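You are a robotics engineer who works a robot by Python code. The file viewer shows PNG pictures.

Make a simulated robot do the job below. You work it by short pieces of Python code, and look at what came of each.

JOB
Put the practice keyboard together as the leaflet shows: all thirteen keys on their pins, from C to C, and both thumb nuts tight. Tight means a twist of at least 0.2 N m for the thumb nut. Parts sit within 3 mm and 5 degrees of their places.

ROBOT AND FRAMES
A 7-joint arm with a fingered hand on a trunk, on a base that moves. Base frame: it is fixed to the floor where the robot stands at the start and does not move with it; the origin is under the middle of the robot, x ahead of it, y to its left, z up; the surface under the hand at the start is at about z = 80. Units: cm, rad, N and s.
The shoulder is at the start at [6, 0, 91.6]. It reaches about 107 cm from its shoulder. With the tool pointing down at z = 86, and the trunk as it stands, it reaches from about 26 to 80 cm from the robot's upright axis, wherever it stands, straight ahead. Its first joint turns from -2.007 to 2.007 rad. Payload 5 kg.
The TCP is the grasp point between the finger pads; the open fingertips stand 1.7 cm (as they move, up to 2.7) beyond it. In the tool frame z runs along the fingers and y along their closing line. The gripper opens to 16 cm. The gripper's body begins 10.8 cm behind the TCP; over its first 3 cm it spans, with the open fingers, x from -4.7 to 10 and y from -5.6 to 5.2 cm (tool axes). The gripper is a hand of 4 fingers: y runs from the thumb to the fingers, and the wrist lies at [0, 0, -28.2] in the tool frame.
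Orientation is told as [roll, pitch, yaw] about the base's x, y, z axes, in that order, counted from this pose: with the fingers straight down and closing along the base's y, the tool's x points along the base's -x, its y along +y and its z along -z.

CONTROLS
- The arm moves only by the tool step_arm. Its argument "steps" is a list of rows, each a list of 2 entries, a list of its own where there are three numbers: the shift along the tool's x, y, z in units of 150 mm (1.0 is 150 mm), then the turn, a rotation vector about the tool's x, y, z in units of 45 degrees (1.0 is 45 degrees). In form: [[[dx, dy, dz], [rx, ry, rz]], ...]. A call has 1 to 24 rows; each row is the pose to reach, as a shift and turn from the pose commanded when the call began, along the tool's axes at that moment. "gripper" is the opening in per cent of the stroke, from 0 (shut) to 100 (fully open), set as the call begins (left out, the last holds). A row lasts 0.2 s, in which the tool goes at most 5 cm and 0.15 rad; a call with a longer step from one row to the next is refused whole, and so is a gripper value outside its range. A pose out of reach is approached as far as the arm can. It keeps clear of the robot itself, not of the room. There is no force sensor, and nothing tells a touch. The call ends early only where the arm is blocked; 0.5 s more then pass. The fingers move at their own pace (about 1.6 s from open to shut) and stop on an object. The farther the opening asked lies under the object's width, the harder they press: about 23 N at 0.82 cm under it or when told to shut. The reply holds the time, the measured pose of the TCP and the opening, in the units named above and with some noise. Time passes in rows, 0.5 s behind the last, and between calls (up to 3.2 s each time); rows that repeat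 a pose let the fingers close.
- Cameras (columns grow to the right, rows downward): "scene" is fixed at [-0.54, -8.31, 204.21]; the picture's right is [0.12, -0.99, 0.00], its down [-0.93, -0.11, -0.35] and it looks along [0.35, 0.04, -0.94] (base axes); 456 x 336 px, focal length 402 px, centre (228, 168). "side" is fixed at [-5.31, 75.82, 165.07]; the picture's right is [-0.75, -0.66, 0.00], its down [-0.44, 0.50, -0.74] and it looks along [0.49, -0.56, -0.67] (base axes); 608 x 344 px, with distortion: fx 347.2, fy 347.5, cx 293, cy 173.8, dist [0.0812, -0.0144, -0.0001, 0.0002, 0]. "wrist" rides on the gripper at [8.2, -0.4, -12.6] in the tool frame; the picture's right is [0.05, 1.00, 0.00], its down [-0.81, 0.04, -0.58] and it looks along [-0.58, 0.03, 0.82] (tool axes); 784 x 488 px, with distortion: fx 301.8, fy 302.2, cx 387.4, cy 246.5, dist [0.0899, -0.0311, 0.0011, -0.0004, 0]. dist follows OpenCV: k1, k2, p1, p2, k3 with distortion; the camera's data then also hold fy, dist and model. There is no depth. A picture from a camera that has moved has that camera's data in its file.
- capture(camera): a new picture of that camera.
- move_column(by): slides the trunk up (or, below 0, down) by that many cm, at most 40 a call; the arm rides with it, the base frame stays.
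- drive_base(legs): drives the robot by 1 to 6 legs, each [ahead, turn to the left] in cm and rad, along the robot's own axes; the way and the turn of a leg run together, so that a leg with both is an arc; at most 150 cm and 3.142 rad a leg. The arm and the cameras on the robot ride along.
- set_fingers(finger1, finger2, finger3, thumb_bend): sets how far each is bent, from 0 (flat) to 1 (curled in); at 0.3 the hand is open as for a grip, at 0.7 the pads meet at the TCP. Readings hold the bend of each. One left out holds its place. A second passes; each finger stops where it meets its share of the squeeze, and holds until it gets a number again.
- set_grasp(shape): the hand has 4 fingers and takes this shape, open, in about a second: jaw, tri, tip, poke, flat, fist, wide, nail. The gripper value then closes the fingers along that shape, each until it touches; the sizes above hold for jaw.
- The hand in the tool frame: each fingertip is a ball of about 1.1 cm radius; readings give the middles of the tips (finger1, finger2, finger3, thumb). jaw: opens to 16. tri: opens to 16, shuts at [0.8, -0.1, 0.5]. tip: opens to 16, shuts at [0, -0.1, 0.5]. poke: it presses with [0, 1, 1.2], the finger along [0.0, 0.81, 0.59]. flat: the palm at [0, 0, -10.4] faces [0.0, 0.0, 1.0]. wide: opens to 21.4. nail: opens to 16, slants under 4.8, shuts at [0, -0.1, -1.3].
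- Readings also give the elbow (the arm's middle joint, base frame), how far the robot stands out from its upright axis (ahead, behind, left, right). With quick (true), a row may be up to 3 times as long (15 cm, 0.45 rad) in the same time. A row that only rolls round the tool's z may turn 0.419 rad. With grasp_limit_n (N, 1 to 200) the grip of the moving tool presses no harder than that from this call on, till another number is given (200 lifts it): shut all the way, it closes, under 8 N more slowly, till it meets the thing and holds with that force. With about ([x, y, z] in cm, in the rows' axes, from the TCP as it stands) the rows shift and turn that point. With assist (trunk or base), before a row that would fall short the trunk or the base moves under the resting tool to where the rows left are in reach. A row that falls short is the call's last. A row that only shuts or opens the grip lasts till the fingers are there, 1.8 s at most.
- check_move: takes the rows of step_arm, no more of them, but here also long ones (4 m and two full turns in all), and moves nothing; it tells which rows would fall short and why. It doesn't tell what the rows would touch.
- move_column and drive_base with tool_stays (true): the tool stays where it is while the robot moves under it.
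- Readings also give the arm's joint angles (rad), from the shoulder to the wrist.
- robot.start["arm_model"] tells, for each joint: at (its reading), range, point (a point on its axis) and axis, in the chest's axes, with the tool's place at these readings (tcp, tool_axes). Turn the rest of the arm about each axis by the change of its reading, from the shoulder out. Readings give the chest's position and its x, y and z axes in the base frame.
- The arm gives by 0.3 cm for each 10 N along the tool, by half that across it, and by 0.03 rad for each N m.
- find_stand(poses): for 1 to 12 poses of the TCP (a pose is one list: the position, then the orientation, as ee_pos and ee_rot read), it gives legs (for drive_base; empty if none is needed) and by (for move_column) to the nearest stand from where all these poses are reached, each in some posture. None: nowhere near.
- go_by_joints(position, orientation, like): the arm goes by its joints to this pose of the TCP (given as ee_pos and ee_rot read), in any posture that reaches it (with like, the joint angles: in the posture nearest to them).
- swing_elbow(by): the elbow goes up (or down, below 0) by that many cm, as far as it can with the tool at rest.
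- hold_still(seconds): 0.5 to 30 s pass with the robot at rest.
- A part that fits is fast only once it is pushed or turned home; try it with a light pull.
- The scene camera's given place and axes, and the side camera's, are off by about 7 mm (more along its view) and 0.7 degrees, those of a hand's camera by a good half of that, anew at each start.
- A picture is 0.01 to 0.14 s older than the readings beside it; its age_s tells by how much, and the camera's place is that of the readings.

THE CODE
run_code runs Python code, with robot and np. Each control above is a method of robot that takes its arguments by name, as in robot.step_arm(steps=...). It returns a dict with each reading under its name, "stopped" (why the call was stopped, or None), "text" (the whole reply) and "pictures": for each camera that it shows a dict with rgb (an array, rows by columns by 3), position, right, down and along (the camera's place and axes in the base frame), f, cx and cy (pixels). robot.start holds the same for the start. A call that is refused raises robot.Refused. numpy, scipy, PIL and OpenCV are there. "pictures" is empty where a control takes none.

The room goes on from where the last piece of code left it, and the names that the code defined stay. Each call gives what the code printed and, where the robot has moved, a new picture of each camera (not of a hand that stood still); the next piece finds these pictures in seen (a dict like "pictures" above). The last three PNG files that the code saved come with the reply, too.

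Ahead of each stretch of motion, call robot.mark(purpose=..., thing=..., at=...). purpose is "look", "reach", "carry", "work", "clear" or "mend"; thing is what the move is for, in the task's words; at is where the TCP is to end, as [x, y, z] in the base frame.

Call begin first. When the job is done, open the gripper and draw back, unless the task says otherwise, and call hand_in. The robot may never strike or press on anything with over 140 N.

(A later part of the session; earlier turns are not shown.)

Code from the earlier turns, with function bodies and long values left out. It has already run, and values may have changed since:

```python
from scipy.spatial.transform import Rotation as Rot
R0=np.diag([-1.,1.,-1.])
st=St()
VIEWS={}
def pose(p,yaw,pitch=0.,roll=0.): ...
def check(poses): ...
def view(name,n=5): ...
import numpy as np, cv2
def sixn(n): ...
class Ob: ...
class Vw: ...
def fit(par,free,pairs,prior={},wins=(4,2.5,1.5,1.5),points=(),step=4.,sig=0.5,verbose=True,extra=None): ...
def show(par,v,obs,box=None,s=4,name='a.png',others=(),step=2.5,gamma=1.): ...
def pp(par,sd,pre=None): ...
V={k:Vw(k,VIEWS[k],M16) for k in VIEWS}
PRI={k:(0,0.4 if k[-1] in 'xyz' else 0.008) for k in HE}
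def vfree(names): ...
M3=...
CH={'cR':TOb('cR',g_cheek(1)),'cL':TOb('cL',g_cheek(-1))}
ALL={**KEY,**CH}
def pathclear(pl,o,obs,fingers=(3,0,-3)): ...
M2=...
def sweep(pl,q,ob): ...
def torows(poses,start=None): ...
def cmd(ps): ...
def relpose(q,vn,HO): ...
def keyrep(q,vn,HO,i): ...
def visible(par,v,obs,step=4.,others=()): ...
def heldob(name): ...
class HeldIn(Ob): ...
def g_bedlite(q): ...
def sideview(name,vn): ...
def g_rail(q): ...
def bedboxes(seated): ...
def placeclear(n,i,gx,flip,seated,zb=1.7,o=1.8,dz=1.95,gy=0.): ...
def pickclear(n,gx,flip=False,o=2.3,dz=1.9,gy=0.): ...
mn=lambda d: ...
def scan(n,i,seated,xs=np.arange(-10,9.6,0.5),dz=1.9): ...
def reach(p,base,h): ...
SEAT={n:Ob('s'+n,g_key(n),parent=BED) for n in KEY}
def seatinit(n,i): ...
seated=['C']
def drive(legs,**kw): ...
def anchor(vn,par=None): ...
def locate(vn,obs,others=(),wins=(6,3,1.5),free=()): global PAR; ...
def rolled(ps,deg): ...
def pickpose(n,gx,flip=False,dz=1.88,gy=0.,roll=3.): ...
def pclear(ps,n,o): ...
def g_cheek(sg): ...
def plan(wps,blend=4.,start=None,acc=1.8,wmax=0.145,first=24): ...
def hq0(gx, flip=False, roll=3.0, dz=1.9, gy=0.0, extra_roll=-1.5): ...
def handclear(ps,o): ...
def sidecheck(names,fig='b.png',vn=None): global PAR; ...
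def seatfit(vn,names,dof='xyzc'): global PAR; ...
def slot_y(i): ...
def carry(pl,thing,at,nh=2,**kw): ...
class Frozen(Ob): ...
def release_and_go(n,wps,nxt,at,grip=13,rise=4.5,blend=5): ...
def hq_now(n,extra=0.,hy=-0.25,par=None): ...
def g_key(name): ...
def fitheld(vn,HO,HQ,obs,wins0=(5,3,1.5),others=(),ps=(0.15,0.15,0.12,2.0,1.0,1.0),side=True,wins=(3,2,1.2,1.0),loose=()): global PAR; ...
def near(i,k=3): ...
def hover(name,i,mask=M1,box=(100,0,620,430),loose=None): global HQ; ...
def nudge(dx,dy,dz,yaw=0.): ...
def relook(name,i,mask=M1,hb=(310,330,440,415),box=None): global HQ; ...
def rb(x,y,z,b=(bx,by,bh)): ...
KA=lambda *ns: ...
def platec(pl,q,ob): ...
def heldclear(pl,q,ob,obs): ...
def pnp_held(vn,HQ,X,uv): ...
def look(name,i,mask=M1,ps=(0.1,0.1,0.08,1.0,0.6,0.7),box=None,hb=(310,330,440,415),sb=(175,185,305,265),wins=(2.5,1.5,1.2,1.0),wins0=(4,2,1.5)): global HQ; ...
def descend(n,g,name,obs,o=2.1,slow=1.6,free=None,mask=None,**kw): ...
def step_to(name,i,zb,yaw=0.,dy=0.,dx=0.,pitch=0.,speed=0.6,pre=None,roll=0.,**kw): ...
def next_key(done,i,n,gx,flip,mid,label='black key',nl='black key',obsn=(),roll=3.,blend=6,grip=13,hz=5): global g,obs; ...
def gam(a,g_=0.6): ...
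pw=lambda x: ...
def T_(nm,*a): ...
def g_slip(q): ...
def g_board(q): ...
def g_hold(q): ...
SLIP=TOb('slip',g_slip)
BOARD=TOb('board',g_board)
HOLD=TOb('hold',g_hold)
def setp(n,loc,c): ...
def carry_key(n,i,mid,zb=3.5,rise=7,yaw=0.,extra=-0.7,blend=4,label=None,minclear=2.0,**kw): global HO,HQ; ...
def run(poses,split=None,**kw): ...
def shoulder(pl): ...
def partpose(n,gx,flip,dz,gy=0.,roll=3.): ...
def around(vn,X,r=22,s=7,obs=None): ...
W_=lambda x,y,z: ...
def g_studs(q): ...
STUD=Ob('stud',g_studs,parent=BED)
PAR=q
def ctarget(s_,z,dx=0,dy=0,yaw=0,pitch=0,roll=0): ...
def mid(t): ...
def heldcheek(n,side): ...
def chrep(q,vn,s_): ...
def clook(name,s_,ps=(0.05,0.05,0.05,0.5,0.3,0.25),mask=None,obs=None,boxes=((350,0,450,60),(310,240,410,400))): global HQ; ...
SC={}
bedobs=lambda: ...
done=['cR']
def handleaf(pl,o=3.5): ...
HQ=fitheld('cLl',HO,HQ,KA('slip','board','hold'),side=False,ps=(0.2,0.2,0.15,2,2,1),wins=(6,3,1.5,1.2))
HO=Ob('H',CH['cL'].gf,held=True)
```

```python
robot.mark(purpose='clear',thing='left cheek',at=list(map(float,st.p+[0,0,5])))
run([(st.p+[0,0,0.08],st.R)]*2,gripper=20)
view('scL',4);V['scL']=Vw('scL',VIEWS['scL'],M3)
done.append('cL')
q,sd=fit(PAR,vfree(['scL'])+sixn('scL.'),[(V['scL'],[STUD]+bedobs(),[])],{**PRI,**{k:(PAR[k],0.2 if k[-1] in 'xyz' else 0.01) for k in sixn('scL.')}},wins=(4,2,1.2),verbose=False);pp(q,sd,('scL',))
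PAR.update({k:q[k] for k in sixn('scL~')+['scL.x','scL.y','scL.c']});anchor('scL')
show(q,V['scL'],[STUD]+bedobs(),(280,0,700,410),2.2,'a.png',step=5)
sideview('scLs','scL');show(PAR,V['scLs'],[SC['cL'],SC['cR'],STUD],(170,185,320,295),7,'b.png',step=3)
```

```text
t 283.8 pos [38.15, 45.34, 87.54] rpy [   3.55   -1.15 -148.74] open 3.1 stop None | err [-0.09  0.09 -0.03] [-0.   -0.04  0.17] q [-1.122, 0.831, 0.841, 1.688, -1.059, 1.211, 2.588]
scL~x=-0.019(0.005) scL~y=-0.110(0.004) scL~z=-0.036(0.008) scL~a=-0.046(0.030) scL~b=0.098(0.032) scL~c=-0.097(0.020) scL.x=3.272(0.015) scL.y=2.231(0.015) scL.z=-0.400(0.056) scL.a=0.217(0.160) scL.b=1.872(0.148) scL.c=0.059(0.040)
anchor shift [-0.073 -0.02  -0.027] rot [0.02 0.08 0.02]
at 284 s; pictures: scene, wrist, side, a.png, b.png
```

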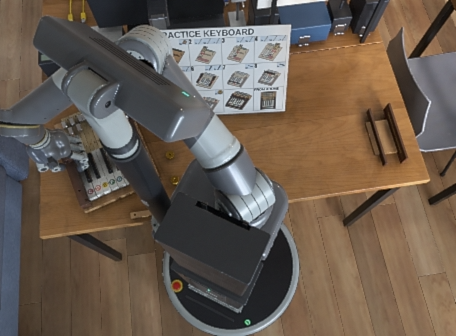

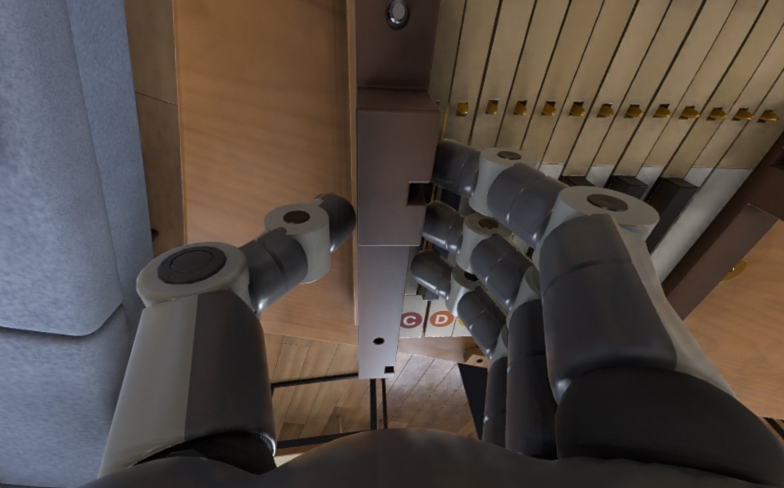

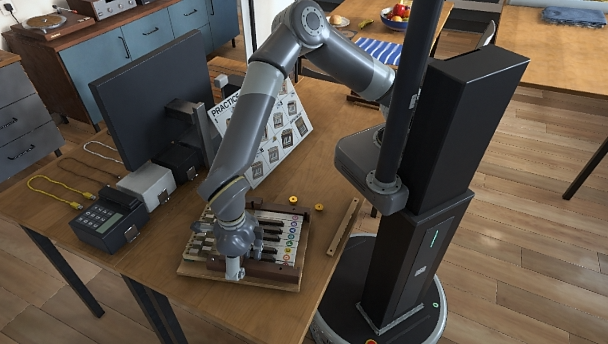

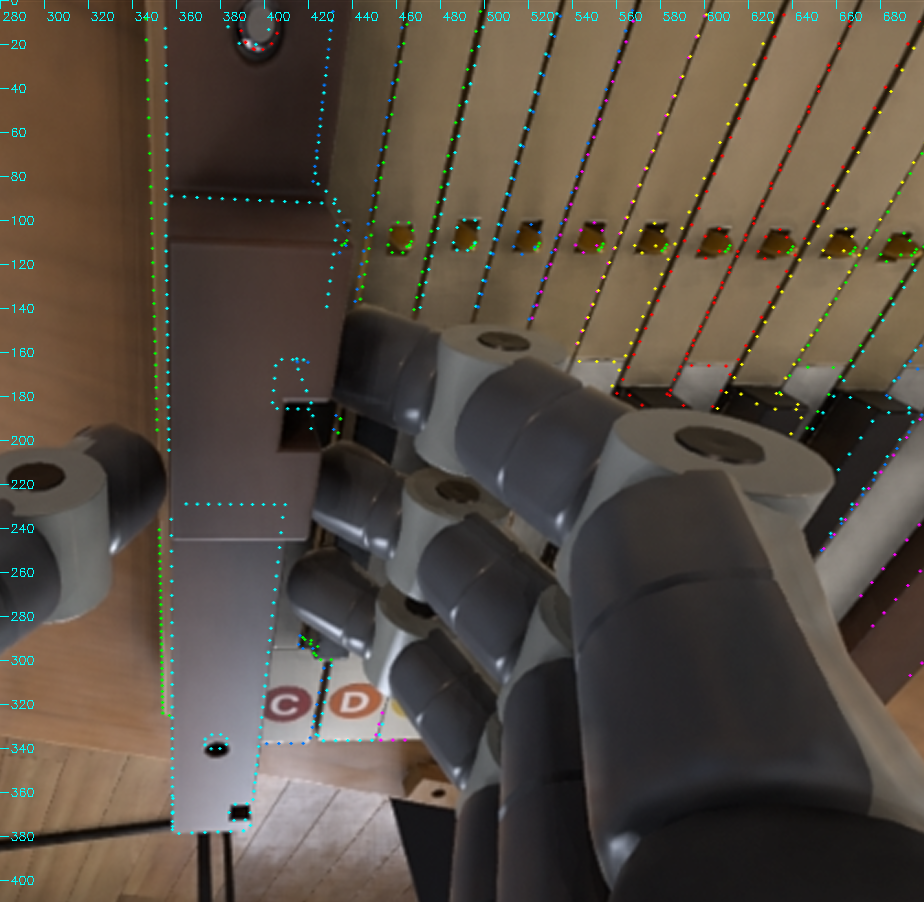

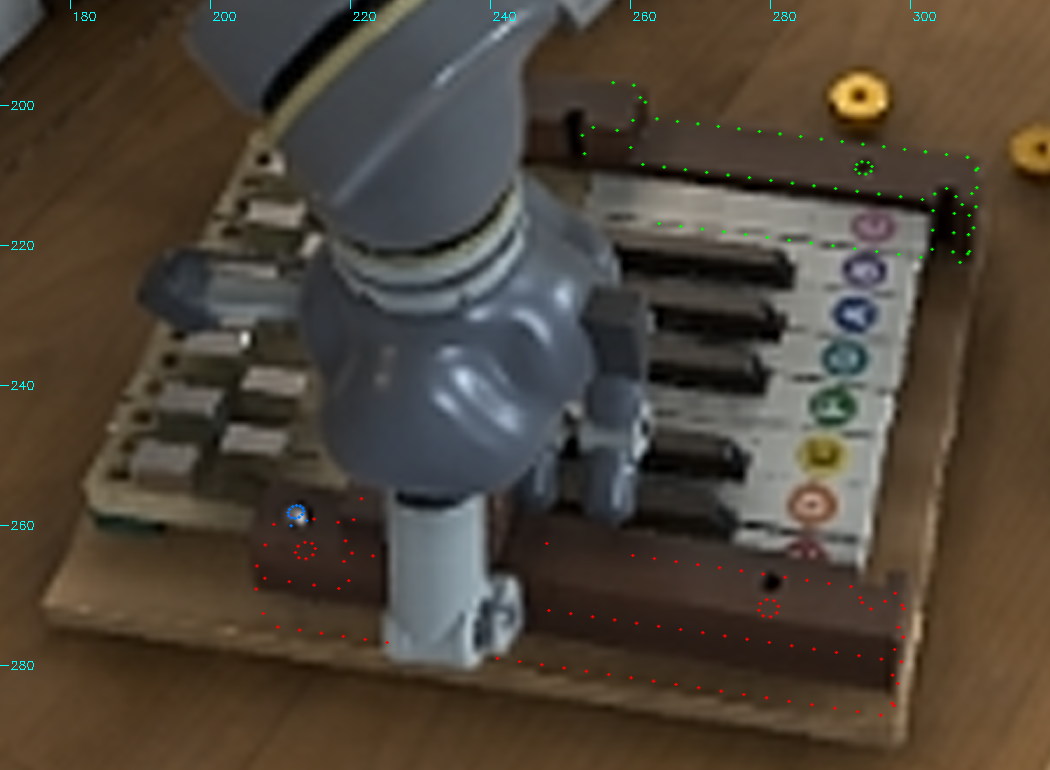

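```python
q=dict(PAR);q.update({'scL.z':1.0,'scL.b':np.radians(-2.4),'scL.x':3.3,'scL.y':2.17})
q,sd=fit(q,vfree(['scL'])+sixn('scL.'),[(V['scL'],[STUD]+bedobs(),[]),(V['scLs'],[SC['cL']],[])],{**PRI,**{k:(q[k],0.2 if k[-1] in 'xyz' else 0.015) for k in sixn('scL.')}},wins=(4,2,1.2),verbose=False);pp(q,sd,('scL',))
PAR.update({k:q[k] for k in sixn('scL~')+sixn('scL.')});anchor('scL')
show(q,V['scL'],[STUD]+bedobs(),(280,0,700,410),2.2,'a.png',step=5)
show(PAR,V['scLs'],[SC['cL'],SC['cR'],STUD],(170,185,320,295),7,'b.png',step=3)
pk,Rk=SC['cL'].T(PAR)
print(np.round((np.array(st.last['fingertips'])@st.R.T+st.p-pk)@Rk,2))
```

```text
scL~x=-0.021(0.005) scL~y=-0.110(0.004) scL~z=-0.035(0.008) scL~a=-0.039(0.030) scL~b=0.091(0.032) scL~c=-0.092(0.020) scL.x=3.269(0.013) scL.y=2.212(0.014) scL.z=0.866(0.023) scL.a=0.276(0.151) scL.b=-1.777(0.067) scL.c=0.042(0.037)
anchor shift [-0.002 -0.     0.001] rot [ 0.01 -0.01  0.01]
[[ -4.99  -2.65   3.36]
 [ -8.04  -2.7    3.56]
 [-11.    -2.61   3.68]
 [ -8.05   2.79   3.35]]
at 284 s; pictures: a.png, b.png
```

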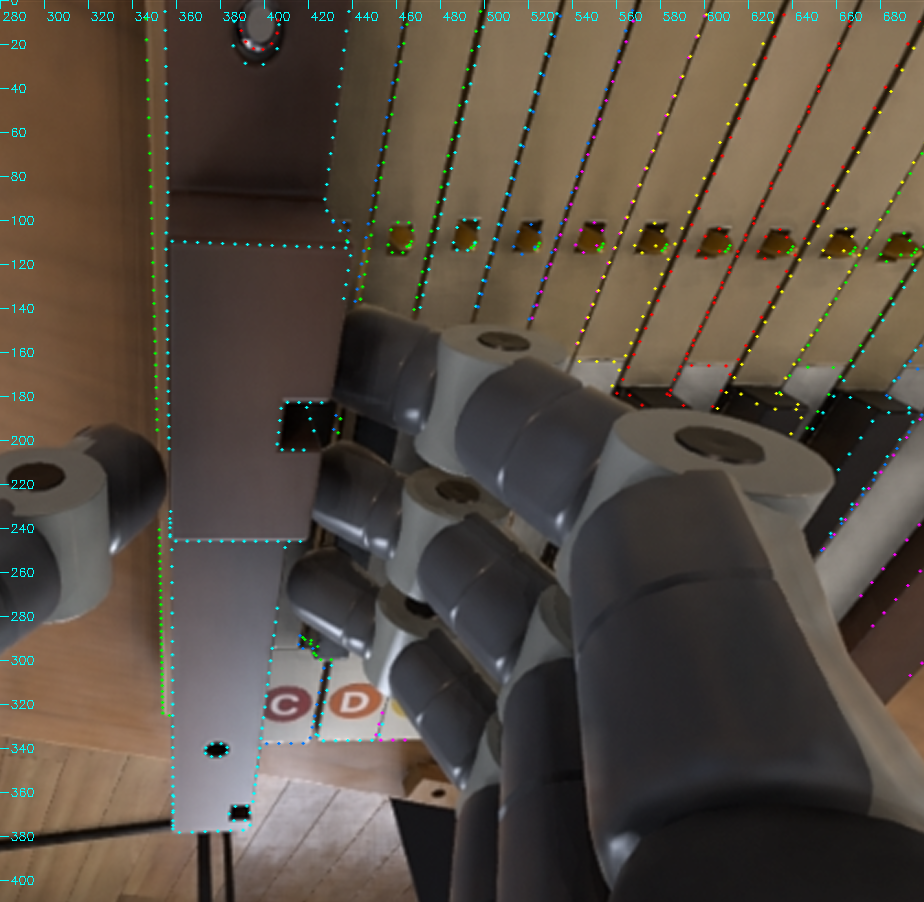

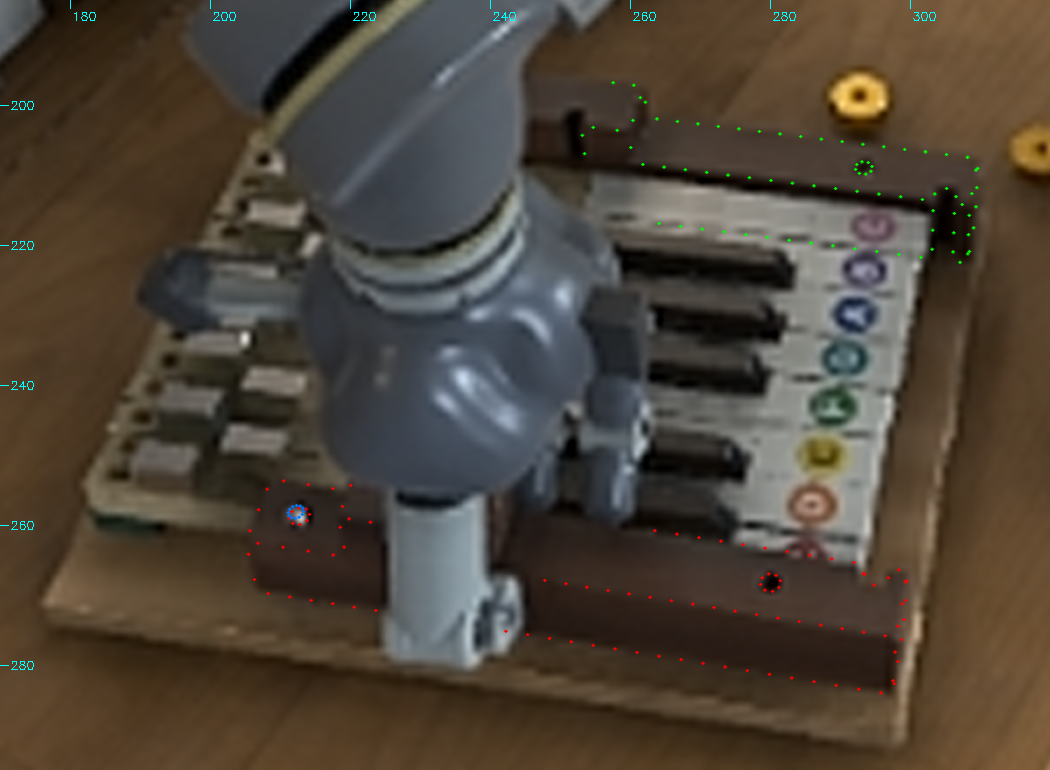

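```python
tgt=st.p+Rk@np.array([1.45,-0.03,1.75])
Rn=Rot.from_rotvec(Rk[:,1]*np.radians(-1.8)).as_matrix()@st.R
print(np.round((np.array(st.last['fingertips'])@Rn.T+tgt-pk)@Rk,2))
robot.mark(purpose='mend',thing='left cheek',at=list(map(float,tgt)))
run(plan([(st.p+[0,0,0.5],st.R,0.6),(tgt,Rn,0.9)],blend=0.3),gripper=23)
view('mcL',3);V['mcL']=Vw('mcL',VIEWS['mcL'],M3)
q,sd=fit(PAR,vfree(['mcL'])+sixn('scL.'),[(V['mcL'],[STUD]+bedobs(),[])],{**PRI,**{k:(PAR[k],0.1 if k[-1] in 'xyz' else 0.005) for k in sixn('scL.')}},wins=(4,2,1.2),verbose=False);pp(q,sd,('scL','mcL'))
PAR.update({k:q[k] for k in sixn('mcL~')+sixn('scL.')});anchor('mcL')
pk,Rk=SC['cL'].T(PAR);print(np.round((np.array(st.last['fingertips'])@st.R.T+st.p-pk)@Rk,2))
show(q,V['mcL'],[STUD]+bedobs(),(280,0,700,410),2.2,'a.png',step=5)
```

```text
[[-3.52 -2.68  5.21]
 [-6.58 -2.73  5.3 ]
 [-9.54 -2.64  5.33]
 [-6.58  2.76  5.1 ]]
t 285.2 pos [39.48, 45.84, 89.37] rpy [   3.38    0.86 -148.63] open 3.68 stop None | err [ 0.11 -0.08  0.03] [ 0.22 -0.21  0.26] q [-1.119, 0.798, 0.838, 1.676, -1.063, 1.225, 2.569]
mcL~x=-0.037(0.006) mcL~y=0.028(0.005) mcL~z=0.036(0.010) mcL~a=-0.069(0.034) mcL~b=0.048(0.036) mcL~c=-0.133(0.022) scL.x=3.344(0.008) scL.y=2.210(0.012) scL.z=0.993(0.018) scL.a=0.292(0.140) scL.b=-2.004(0.066) scL.c=0.055(0.042)
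anchor shift [ 0.031 -0.03   0.061] rot [ 0.25 -0.13  0.05]
[[-3.6  -3.04  5.24]
 [-6.56 -3.06  5.24]
 [-9.57 -3.04  5.22]
 [-6.57  2.97  4.98]]
at 285 s; pictures: scene, wrist, side, a.png
```

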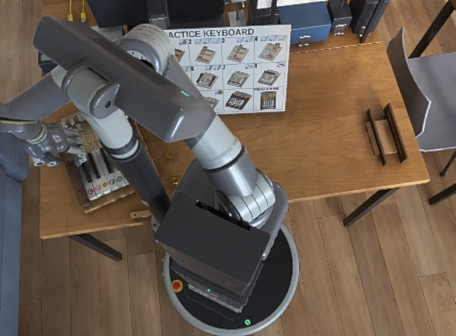

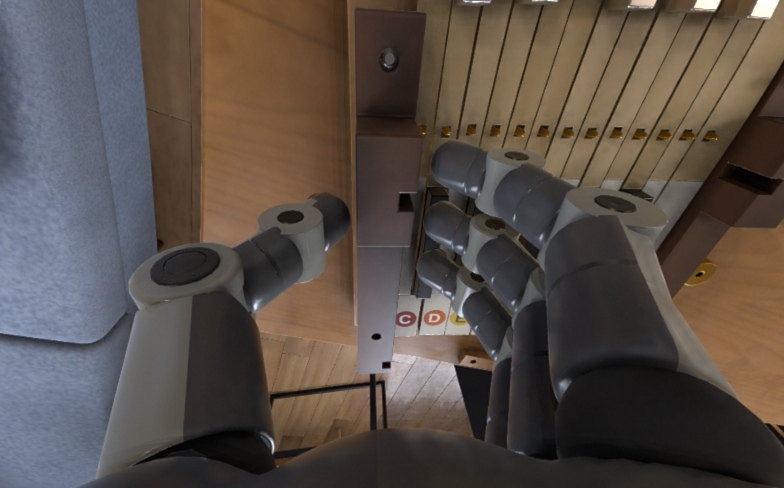

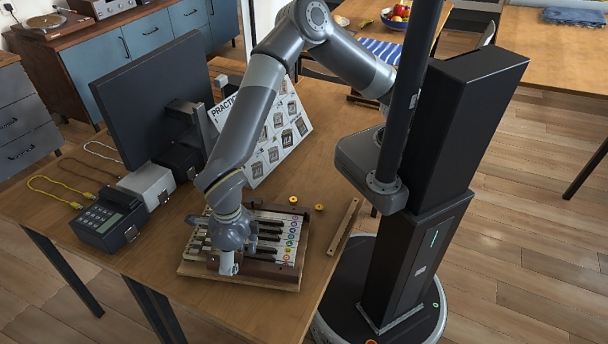

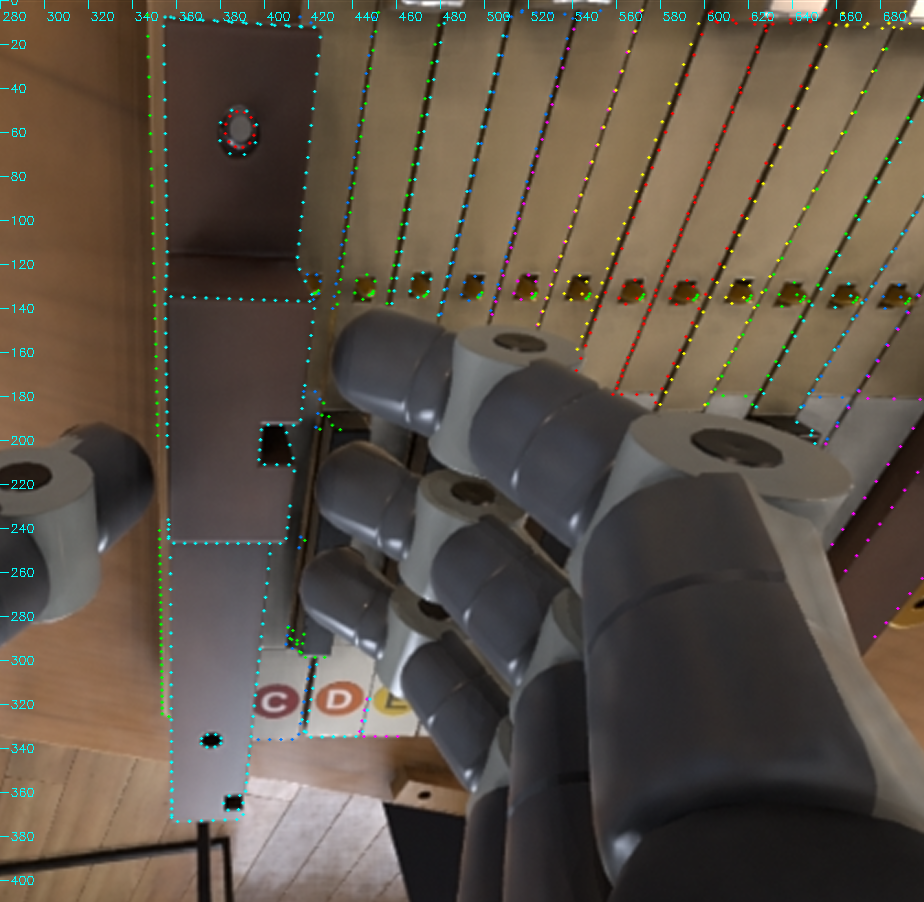

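```python
Rl=st.R@R0;a=Rot.from_matrix(Rl.T@Rk).as_euler('xyz');HQ=dict(PAR);HQ.update(dict(zip(sixn('H.'),[*(Rl.T@(pk-st.p)),*a])))
done.remove('cL')
t1=ctarget('1',0.9,dx=0.02,dy=0.03,pitch=0.3,roll=0.2);t2=ctarget('1',-0.7,dx=0.02,dy=0.03,pitch=0.3,roll=0.2)
print(t1[0]-st.p,t2[0]-st.p,handclear(ctarget('1',-1.3),2.5))
robot.mark(purpose='mend',thing='left cheek',at=list(map(float,ctarget('1',-1.3)[0])))
pl=[(st.p,st.R)]*3+[t1]+plan([(*t2,0.5)],start=t1)
run(pl,gripper=11)
clook('mcL2','1',ps=(0.15,0.15,0.15,1.0,1.5,0.5));print(handclear((st.p,st.R),2.5))
```

```text
[0.14937177 0.10284722 0.17468526] [ 0.14937177  0.10284722 -1.42531474] {'pins': (0.39, '1'), 'C': (0.99, '1'), 'k4': (0.08, '2')}
t 287.9 pos [39.5, 46.18, 88.72] rpy [   3.27   -0.74 -148.74] open 1.85 stop None | err [-0.05  0.19  0.75] [ 0.52 -0.56  0.21] q [-1.11, 0.836, 0.852, 1.642, -1.07, 1.253, 2.541]
H.x=-6.624(0.018) H.y=-0.608(0.042) H.z=-5.435(0.075) H.a=3.665(0.453) H.b=-1.692(0.190) H.c=-179.120(0.069) mcL2~x=0.014(0.005) mcL2~y=-0.008(0.006) mcL2~z=0.017(0.011) mcL2~a=-0.005(0.032) mcL2~b=0.074(0.032) mcL2~c=-0.049(0.022)
H:0.47 stud:0.59 bed:0.28 sC:0.36 sE:0.20 sD:0.21 sF:0.64 sG:0.46 sA:0.30 sB:0.30 sC2:0.37 sk2:0.42 sk3:0.25 sk1:0.21 sk4:0.28 sk5:0.29 scR:0.64 H:0.68
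rear hole - stud [0.071 0.366 0.22 ] front hole - peg [ 0.097  0.125 -0.038] rpy [ 0.49 -0.83  0.72]
anchor shift [-0.049  0.178  0.776] rot [ 0.55 -0.47  0.13]
{}
at 288 s; pictures: scene, wrist, side, a.png
```

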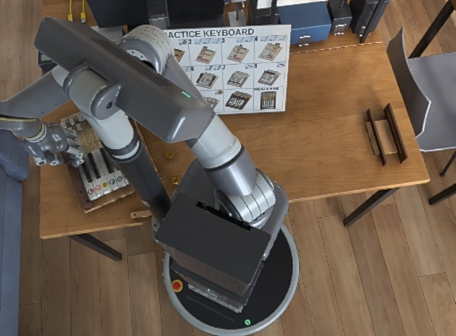

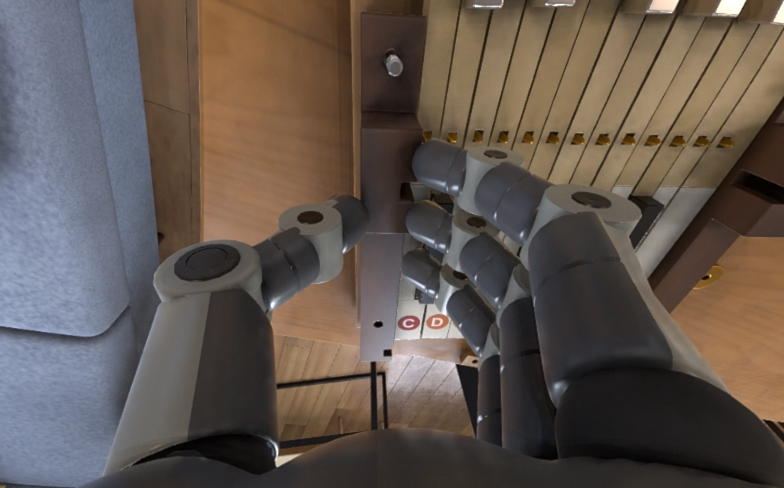

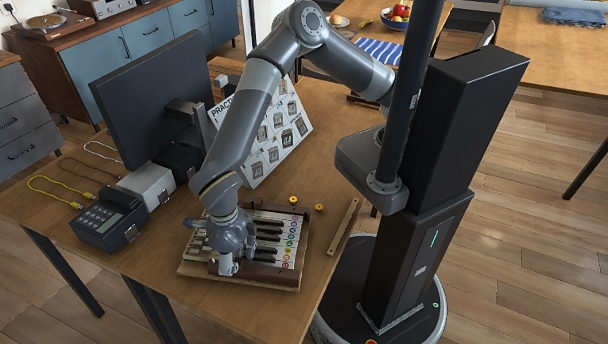

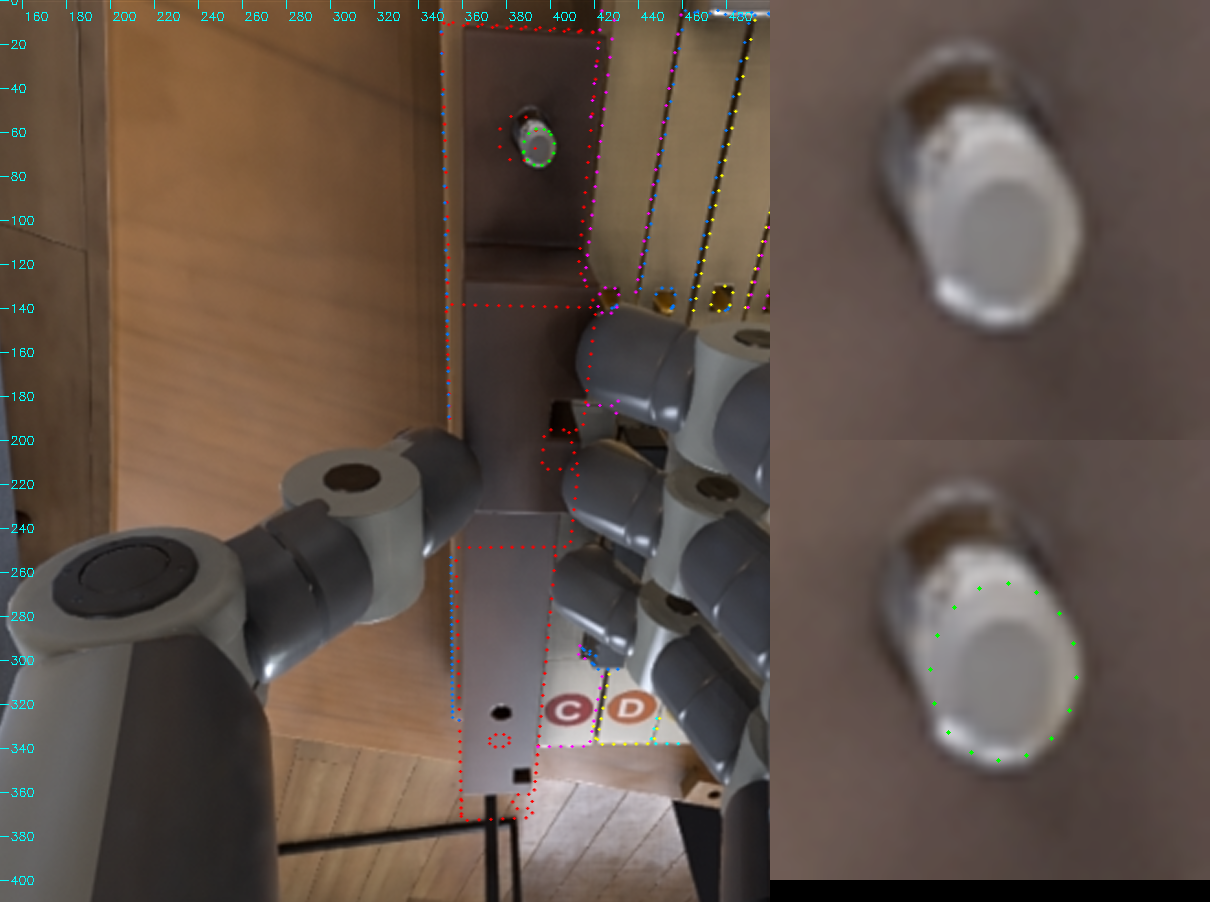

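```python
st.p=t2[0].copy();st.R=t2[1].copy()
done.append('cL')
q=dict(PAR);q.update(dict(zip(sixn('scL.'),(3.3,2.19,-1.25,0,0,0))))
V['mcL2']=Vw('mcL2',VIEWS['mcL2'],M2)
q,sd=fit(q,vfree(['mcL2'])+sixn('scL.'),[(V['mcL2'],[STUD]+bedobs(),[]),(V['mcL2s'],[SC['cL']],[])],{**PRI,**{k:(q[k],0.2 if k[-1] in 'xyz' else 0.015) for k in sixn('scL.')}},wins=(4,2,1.2),verbose=False);pp(q,sd,('scL','mcL2'))
PAR.update({k:q[k] for k in sixn('mcL2~')+sixn('scL.')})
show(q,V['mcL2'],[STUD]+bedobs(),(280,0,784,410),2.0,'a.png',step=5)
show(PAR,V['mcL2s'],[SC['cL'],SC['cR'],STUD],(170,185,320,295),7,'b.png',step=3)
```

```text
mcL2~x=0.018(0.006) mcL2~y=-0.011(0.005) mcL2~z=-0.011(0.009) mcL2~a=-0.055(0.031) mcL2~b=0.051(0.039) mcL2~c=-0.083(0.023) scL.x=3.279(0.015) scL.y=2.146(0.020) scL.z=-1.239(0.036) scL.a=-0.408(0.236) scL.b=-0.032(0.110) scL.c=0.047(0.049)
at 288 s; pictures: a.png, b.png
```

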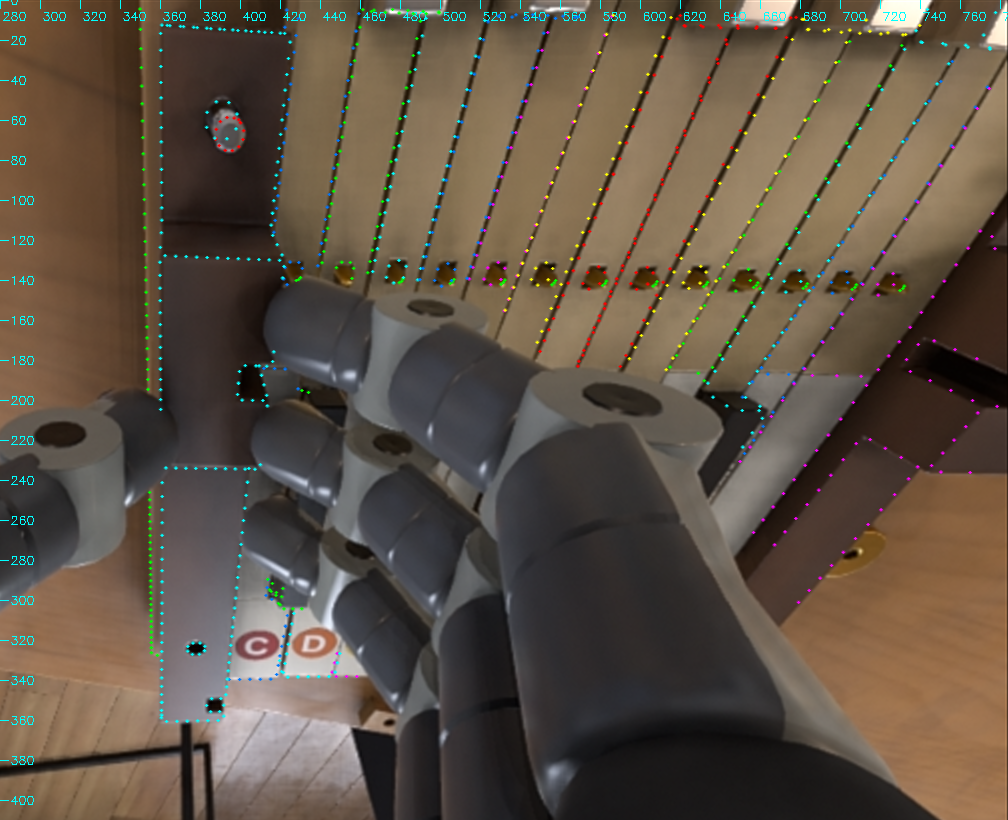

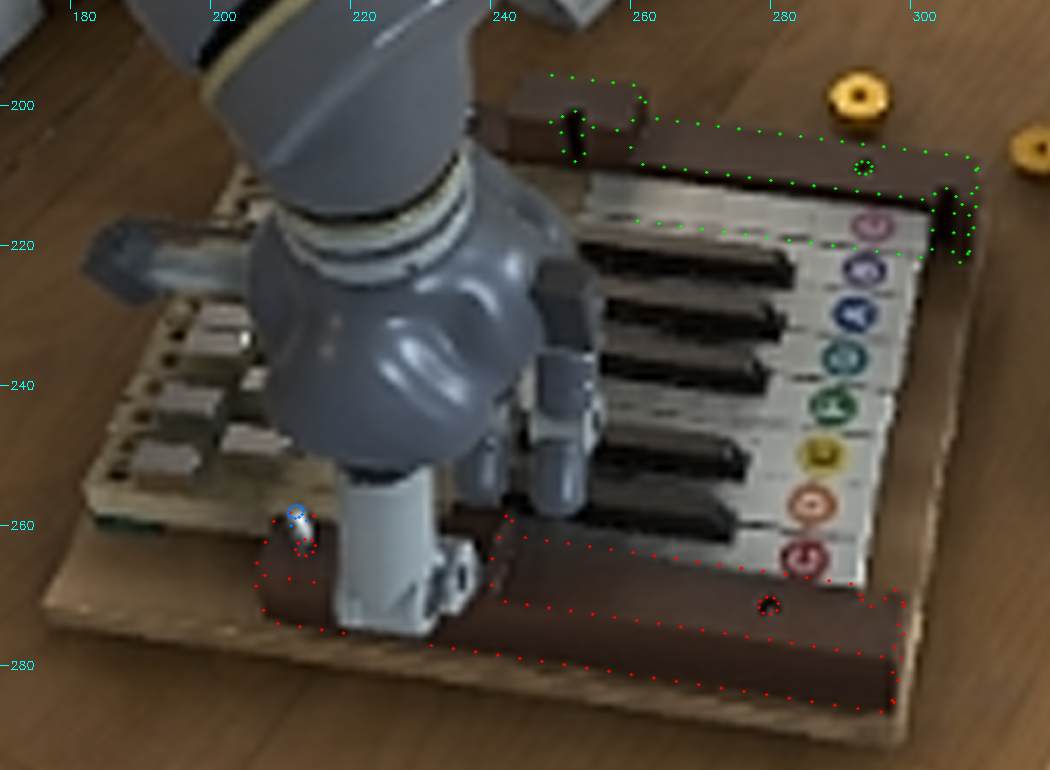

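```python
PAR['scR.z']=-1.2
print({k:round(v,3) for k,v in PAR.items() if k.startswith(('h_','hold.','slip.','board.'))})
for n in('slip','board','hold'): print(n,ALL[n].T(PAR)[0])
ph,Rh_=HOLD.T(PAR);print(Rh_.T@(SLIP.T(PAR)[0]-ph),Rh_.T@(BOARD.T(PAR)[0]-ph))
for gx in (0,3,6):
  for roll in (0,3,6):
    for dz in (2.5,2.7,2.9):
        g=partpose('slip',gx,1,dz,gy=-0.1,roll=roll);tips=np.array([[0,1.1+0.35,0.6],[0,-1.3-0.35,0.42]])@g[1].T+g[0]
        print(gx,roll,dz,'contact below top',np.round(SLIP.T(PAR)[0][2]+PAR['s_h']-tips[:,2],2),pclear(g,'slip',1.7),pclear(g,'slip',0.7))
show(PAR,V['cRl'],KA('slip','board','hold'),(400,20,660,330),3.4,'a.png',step=5)
```

```text
{'slip.x': 60.481, 'slip.y': -52.004, 'slip.z': 0.393, 'slip.a': 0.0, 'slip.b': 0.0, 'slip.c': 0.26, 'board.x': 62.012, 'board.y': -57.828, 'board.z': 0.347, 'board.a': 0.0, 'board.b': 0.0, 'board.c': 0.261, 'hold.x': 61.178, 'hold.y': -54.794, 'hold.z': 0, 'hold.a': 0.0, 'hold.b': 0.0, 'hold.c': 0.26, 'h_L': 11.965, 'h_h': 1.231, 'h_y0': -5, 'h_y1': -3.5, 'h_y2': -2.5, 'h_y3': 2.5, 'h_y4': 3.5, 'h_y5': 4.9}
slip [ 60.48144807 -52.00380707  80.37273314]
board [ 62.01194426 -57.82813914  80.32694372]
hold [ 61.17805568 -54.79430654  79.97967482]
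[0.0439086  2.87579927 0.39305832] [ 0.02622847 -3.14623942  0.34726891]
0 0 2.5 contact below top [0.63 0.45] {'board': (-0.07, '1'), 'hold': (-0.06, 'T')} {'board': (0.08, '1'), 'hold': (-0.06, 'T')}
0 0 2.7 contact below top [0.43 0.25] {'board': (0.01, '1'), 'hold': (0.14, 'T')} {'board': (0.17, '1'), 'hold': (0.14, 'T')}
0 0 2.9 contact below top [0.23 0.05] {'board': (0.09, '1'), 'hold': (0.34, 'T')} {'board': (0.28, '1'), 'hold': (0.34, 'T')}
0 3 2.5 contact below top [0.55 0.53] {'board': (0.14, '1'), 'hold': (-0.17, 'T')} {'board': (0.31, '1'), 'hold': (-0.14, 'T')}
0 3 2.7 contact below top [0.35 0.33] {'board': (0.22, '1'), 'hold': (0.03, 'T')} {'board': (0.42, '1'), 'hold': (0.06, 'T')}
0 3 2.9 contact below top [0.15 0.13] {'board': (0.32, '1'), 'hold': (0.23, 'T')} {'board': (0.5, '1'), 'hold': (0.26, 'T')}
0 6 2.5 contact below top [0.47 0.62] {'board': (0.36, '1'), 'hold': (-0.28, 'T')} {'board': (0.56, '1'), 'hold': (-0.23, 'T')}
0 6 2.7 contact below top [0.27 0.42] {'board': (0.45, '1'), 'hold': (-0.08, 'T')} {'board': (0.63, '1'), 'hold': (-0.03, 'T')}
0 6 2.9 contact below top [0.07 0.22] {'board': (0.51, '1'), 'hold': (0.12, 'T')} {'board': (0.71, '1'), 'hold': (0.17, 'T')}
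3 0 2.5 contact below top [0.63 0.45] {'board': (-0.08, '1'), 'hold': (-0.06, 'T')} {'board': (0.08, '1'), 'hold': (-0.06, 'T')}
3 0 2.7 contact below top [0.43 0.25] {'board': (0.01, '1'), 'hold': (0.14, 'T')} {'board': (0.17, '1'), 'hold': (0.14, 'T')}
3 0 2.9 contact below top [0.23 0.05] {'board': (0.09, '1'), 'hold': (0.34, 'T')} {'board': (0.28, '1'), 'hold': (0.34, 'T')}
3 3 2.5 contact below top [0.55 0.53] {'board': (0.14, '1'), 'hold': (-0.17, 'T')} {'board': (0.31, '1'), 'hold': (-0.14, 'T')}
3 3 2.7 contact below top [0.35 0.33] {'board': (0.22, '1'), 'hold': (0.03, 'T')} {'board': (0.41, '1'), 'hold': (0.06, 'T')}
3 3 2.9 contact below top [0.15 0.13] {'board': (0.32, '1'), 'hold': (0.23, 'T')} {'board': (0.5, '1'), 'hold': (0.26, 'T')}
3 6 2.5 contact below top [0.47 0.62] {'board': (0.36, '1'), 'hold': (-0.28, 'T')} {'board': (0.56, '1'), 'hold': (-0.23, 'T')}
3 6 2.7 contact below top [0.27 0.42] {'board': (0.45, '1'), 'hold': (-0.08, 'T')} {'board': (0.63, '1'), 'hold': (-0.03, 'T')}
3 6 2.9 contact below top [0.07 0.22] {'board': (0.5, '1'), 'hold': (0.12, 'T')} {'board': (0.7, '1'), 'hold': (0.17, 'T')}
6 0 2.5 contact below top [0.63 0.45] {'board': (-0.08, '1'), 'hold': (-0.06, 'T')} {'board': (0.07, '1'), 'hold': (-0.06, 'T')}
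6 0 2.7 contact below top [0.43 0.25] {'board': (0.0, '1'), 'hold': (0.14, 'T')} {'board': (0.16, '1'), 'hold': (0.14, 'T')}
6 0 2.9 contact below top [0.23 0.05] {'board': (0.08, '1'), 'hold': (0.34, 'T')} {'board': (0.28, '1'), 'hold': (0.34, 'T')}
6 3 2.5 contact below top [0.55 0.53] {'board': (0.14, '1'), 'hold': (-0.17, 'T')} {'board': (0.31, '1'), 'hold': (-0.14, 'T')}
6 3 2.7 contact below top [0.35 0.33] {'board': (0.21, '1'), 'hold': (0.03, 'T')} {'board': (0.41, '1'), 'hold': (0.06, 'T')}
6 3 2.9 contact below top [0.15 0.13] {'board': (0.31, '1'), 'hold': (0.23, 'T')} {'board': (0.5, '1'), 'hold': (0.26, 'T')}
6 6 2.5 contact below top [0.47 0.62] {'board': (0.35, '1'), 'hold': (-0.28, 'T')} {'board': (0.55, '1'), 'hold': (-0.23, 'T')}
6 6 2.7 contact below top [0.27 0.42] {'board': (0.45, '1'), 'hold': (-0.08, 'T')} {'board': (0.62, '1'), 'hold': (-0.03, 'T')}
6 6 2.9 contact below top [0.07 0.22] {'board': (0.5, '1'), 'hold': (0.12, 'T')} {'board': (0.7, '1'), 'hold': (0.17, 'T')}
at 288 s; pictures: a.png
```

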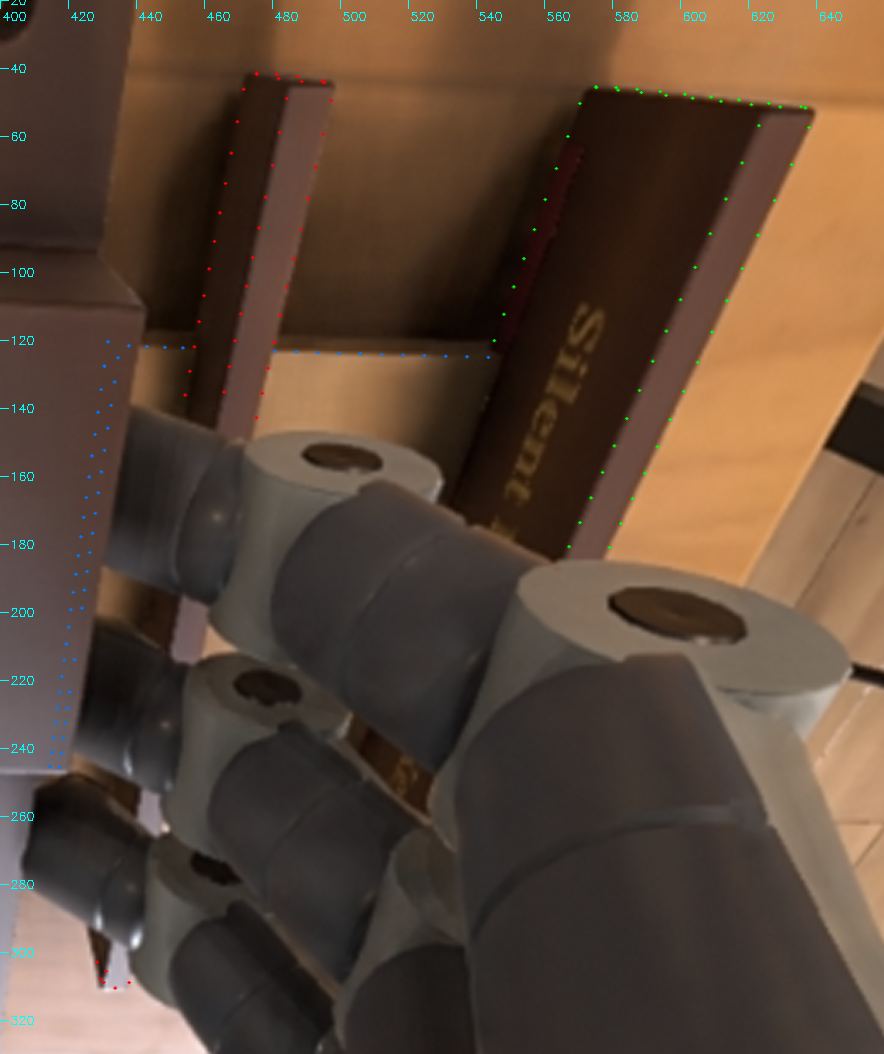

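```python
h=partpose('slip',3.0,1,7.6,gy=0.1,roll=3.5);print(h[0])
wps=[(st.p+[0,0,5.5],st.R),pose([54,20,96],-152,roll=3),pose([59,-3,95],-157,roll=3),(h[0]+[-0.5,3,3.5],h[1]),h]
pl=plan(wps,blend=5,first=24);r=check(pl);shoulder(pl);print(plan.split,pathclear(pl[1:],1.9,list(SC.values())+[SEAT[n] for n in seated]+KA('slip','board')));handleaf(pl)
if 'every row' in r['text']:
    robot.mark(purpose='reach',thing='key slip',at=list(map(float,h[0]-[0,0,4.9])))
    run(pl,split=list(plan.split))
    view('pS',4);V['pS']=Vw('pS',VIEWS['pS'],M2)
    locate('pS',KA('slip','board','hold'),wins=(6,3,1.5),free=['slip','board','hold'])
    show(PAR,V['pS'],KA('slip','board','hold'),(250,0,600,400),2.4,'a.png',step=5)
```

```text
[ 63.35499487 -51.13620762  87.97273314]
28 rows; check: every row is in reach
fingertips at the last pose, as now bent (base frame): [[66.9, -52.3, 87.4], [64.0, -53.1, 87.4], [61.1, -53.8, 87.3], [63.0, -49.1, 87.4]]
shoulder-wrist 34.3..59.2
[14, 14] {'scL': (0.18, 'T')}
hand to leaflet (7.7, 15)
t 291.3 pos [58.34, 0.73, 95.12] rpy [   3.15    0.34 -155.9 ] open 1.69 stop None | err [ 0.16  0.01 -0.04] [ 0.   -0.38  0.29] q [0.487, -0.003, 1.189, 2.419, -0.293, 0.834, 1.351]
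t 294.5 pos [63.25, -51.21, 87.74] rpy [   3.21    0.   -165.24] open 1.69 stop None | err [-0.1  -0.07 -0.23] [ 0.28  0.07 -0.13] q [0.927, 0.637, 0.552, 1.819, -0.742, 0.902, 0.627]
  pS/slip n=196 med 0.24 in0.5 0.68;  pS/board n=72 med 0.23 in0.5 0.68;  pS/hold n=53 med 0.09 in0.5 0.87;
moved {'slip.x': 0.03, 'slip.y': -0.05, 'slip.c': 0.02, 'board.x': 0.0, 'board.y': -0.0, 'board.c': 0.01, 'hold.x': 0.03, 'hold.y': -0.04, 'hold.c': 0.06}
pS~x=-0.028(0.066) pS~y=0.038(0.066) pS~z=-0.030(0.045) pS~a=0.020(0.110) pS~b=0.004(0.106) pS~c=-0.008(0.108)
anchor shift [-0.115 -0.035 -0.198] rot [ 0.3   0.12 -0.2 ]
at 295 s; pictures: scene, wrist, side, a.png
```

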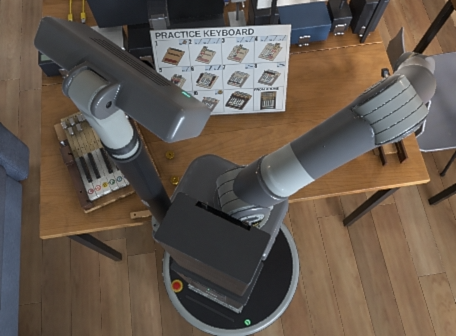

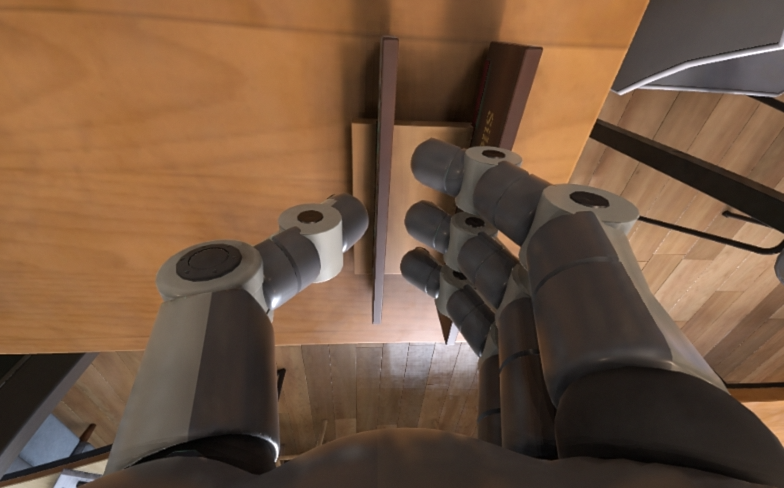

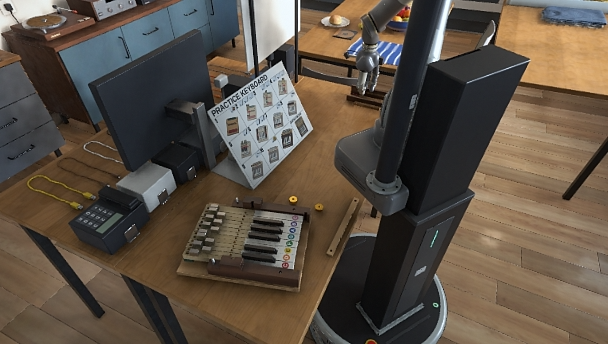

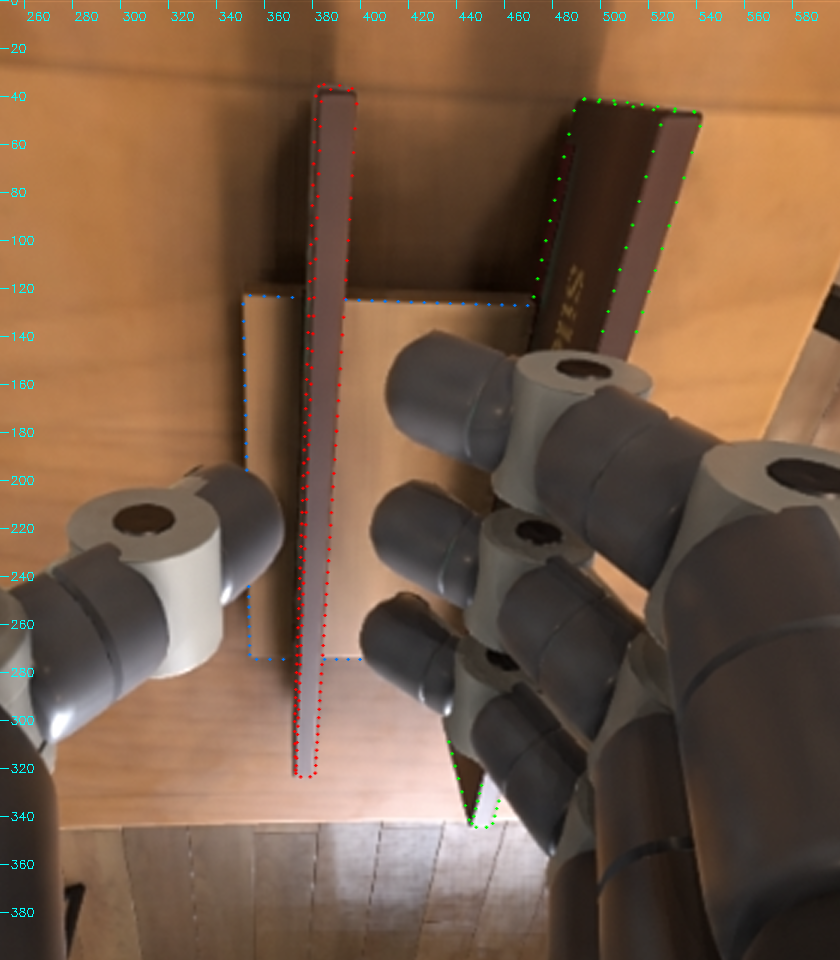

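```python
g=partpose('slip',3.0,1,2.8,gy=0.0,roll=4.0)
descend('slip',g,'gS',KA('slip','board','hold'),o=1.7,mask=M2,slow=1.0)
print(pclear((st.p,st.R),'slip',1.7))
show(PAR,V['gS'],KA('slip','board','hold'),(250,0,640,400),2.4,'a.png',step=5)
```

```text
clear {'board': (0.39, '1'), 'hold': (0.1, 'T')}
5 rows; check: every row is in reach
fingertips at the last pose, as now bent (base frame): [[66.8, -52.3, 82.6], [63.9, -53.1, 82.7], [61.0, -54.0, 82.6], [62.8, -49.2, 82.5]]
t 295.9 pos [63.44, -51.24, 83.13] rpy [   4.13   -0.23 -165.01] open 1.69 stop None | err [0.03 0.04 0.06] [-0.18  0.19  0.07] q [0.894, 0.714, 0.515, 1.833, -0.803, 0.799, 0.73]
  gS/slip n=213 med 0.33 in0.5 0.61;  gS/board n=104 med 0.40 in0.5 0.58;  gS/hold n=52 med 0.31 in0.5 0.63;
moved {'slip.x': -0.01, 'slip.y': 0.01, 'slip.c': -0.01}
gS~x=-0.078(0.009) gS~y=-0.012(0.008) gS~z=-0.033(0.011) gS~a=-0.063(0.102) gS~b=0.048(0.074) gS~c=0.031(0.048)
anchor shift [-0.07   0.071  0.079] rot [-0.18  0.23  0.06]
TCP in part frame [2.95 0.08 2.78] rpy [   4.11   -0.26 -165.03]
{'board': (0.46, '1'), 'hold': (0.08, 'T')}
at 296 s; pictures: scene, wrist, side, a.png
```

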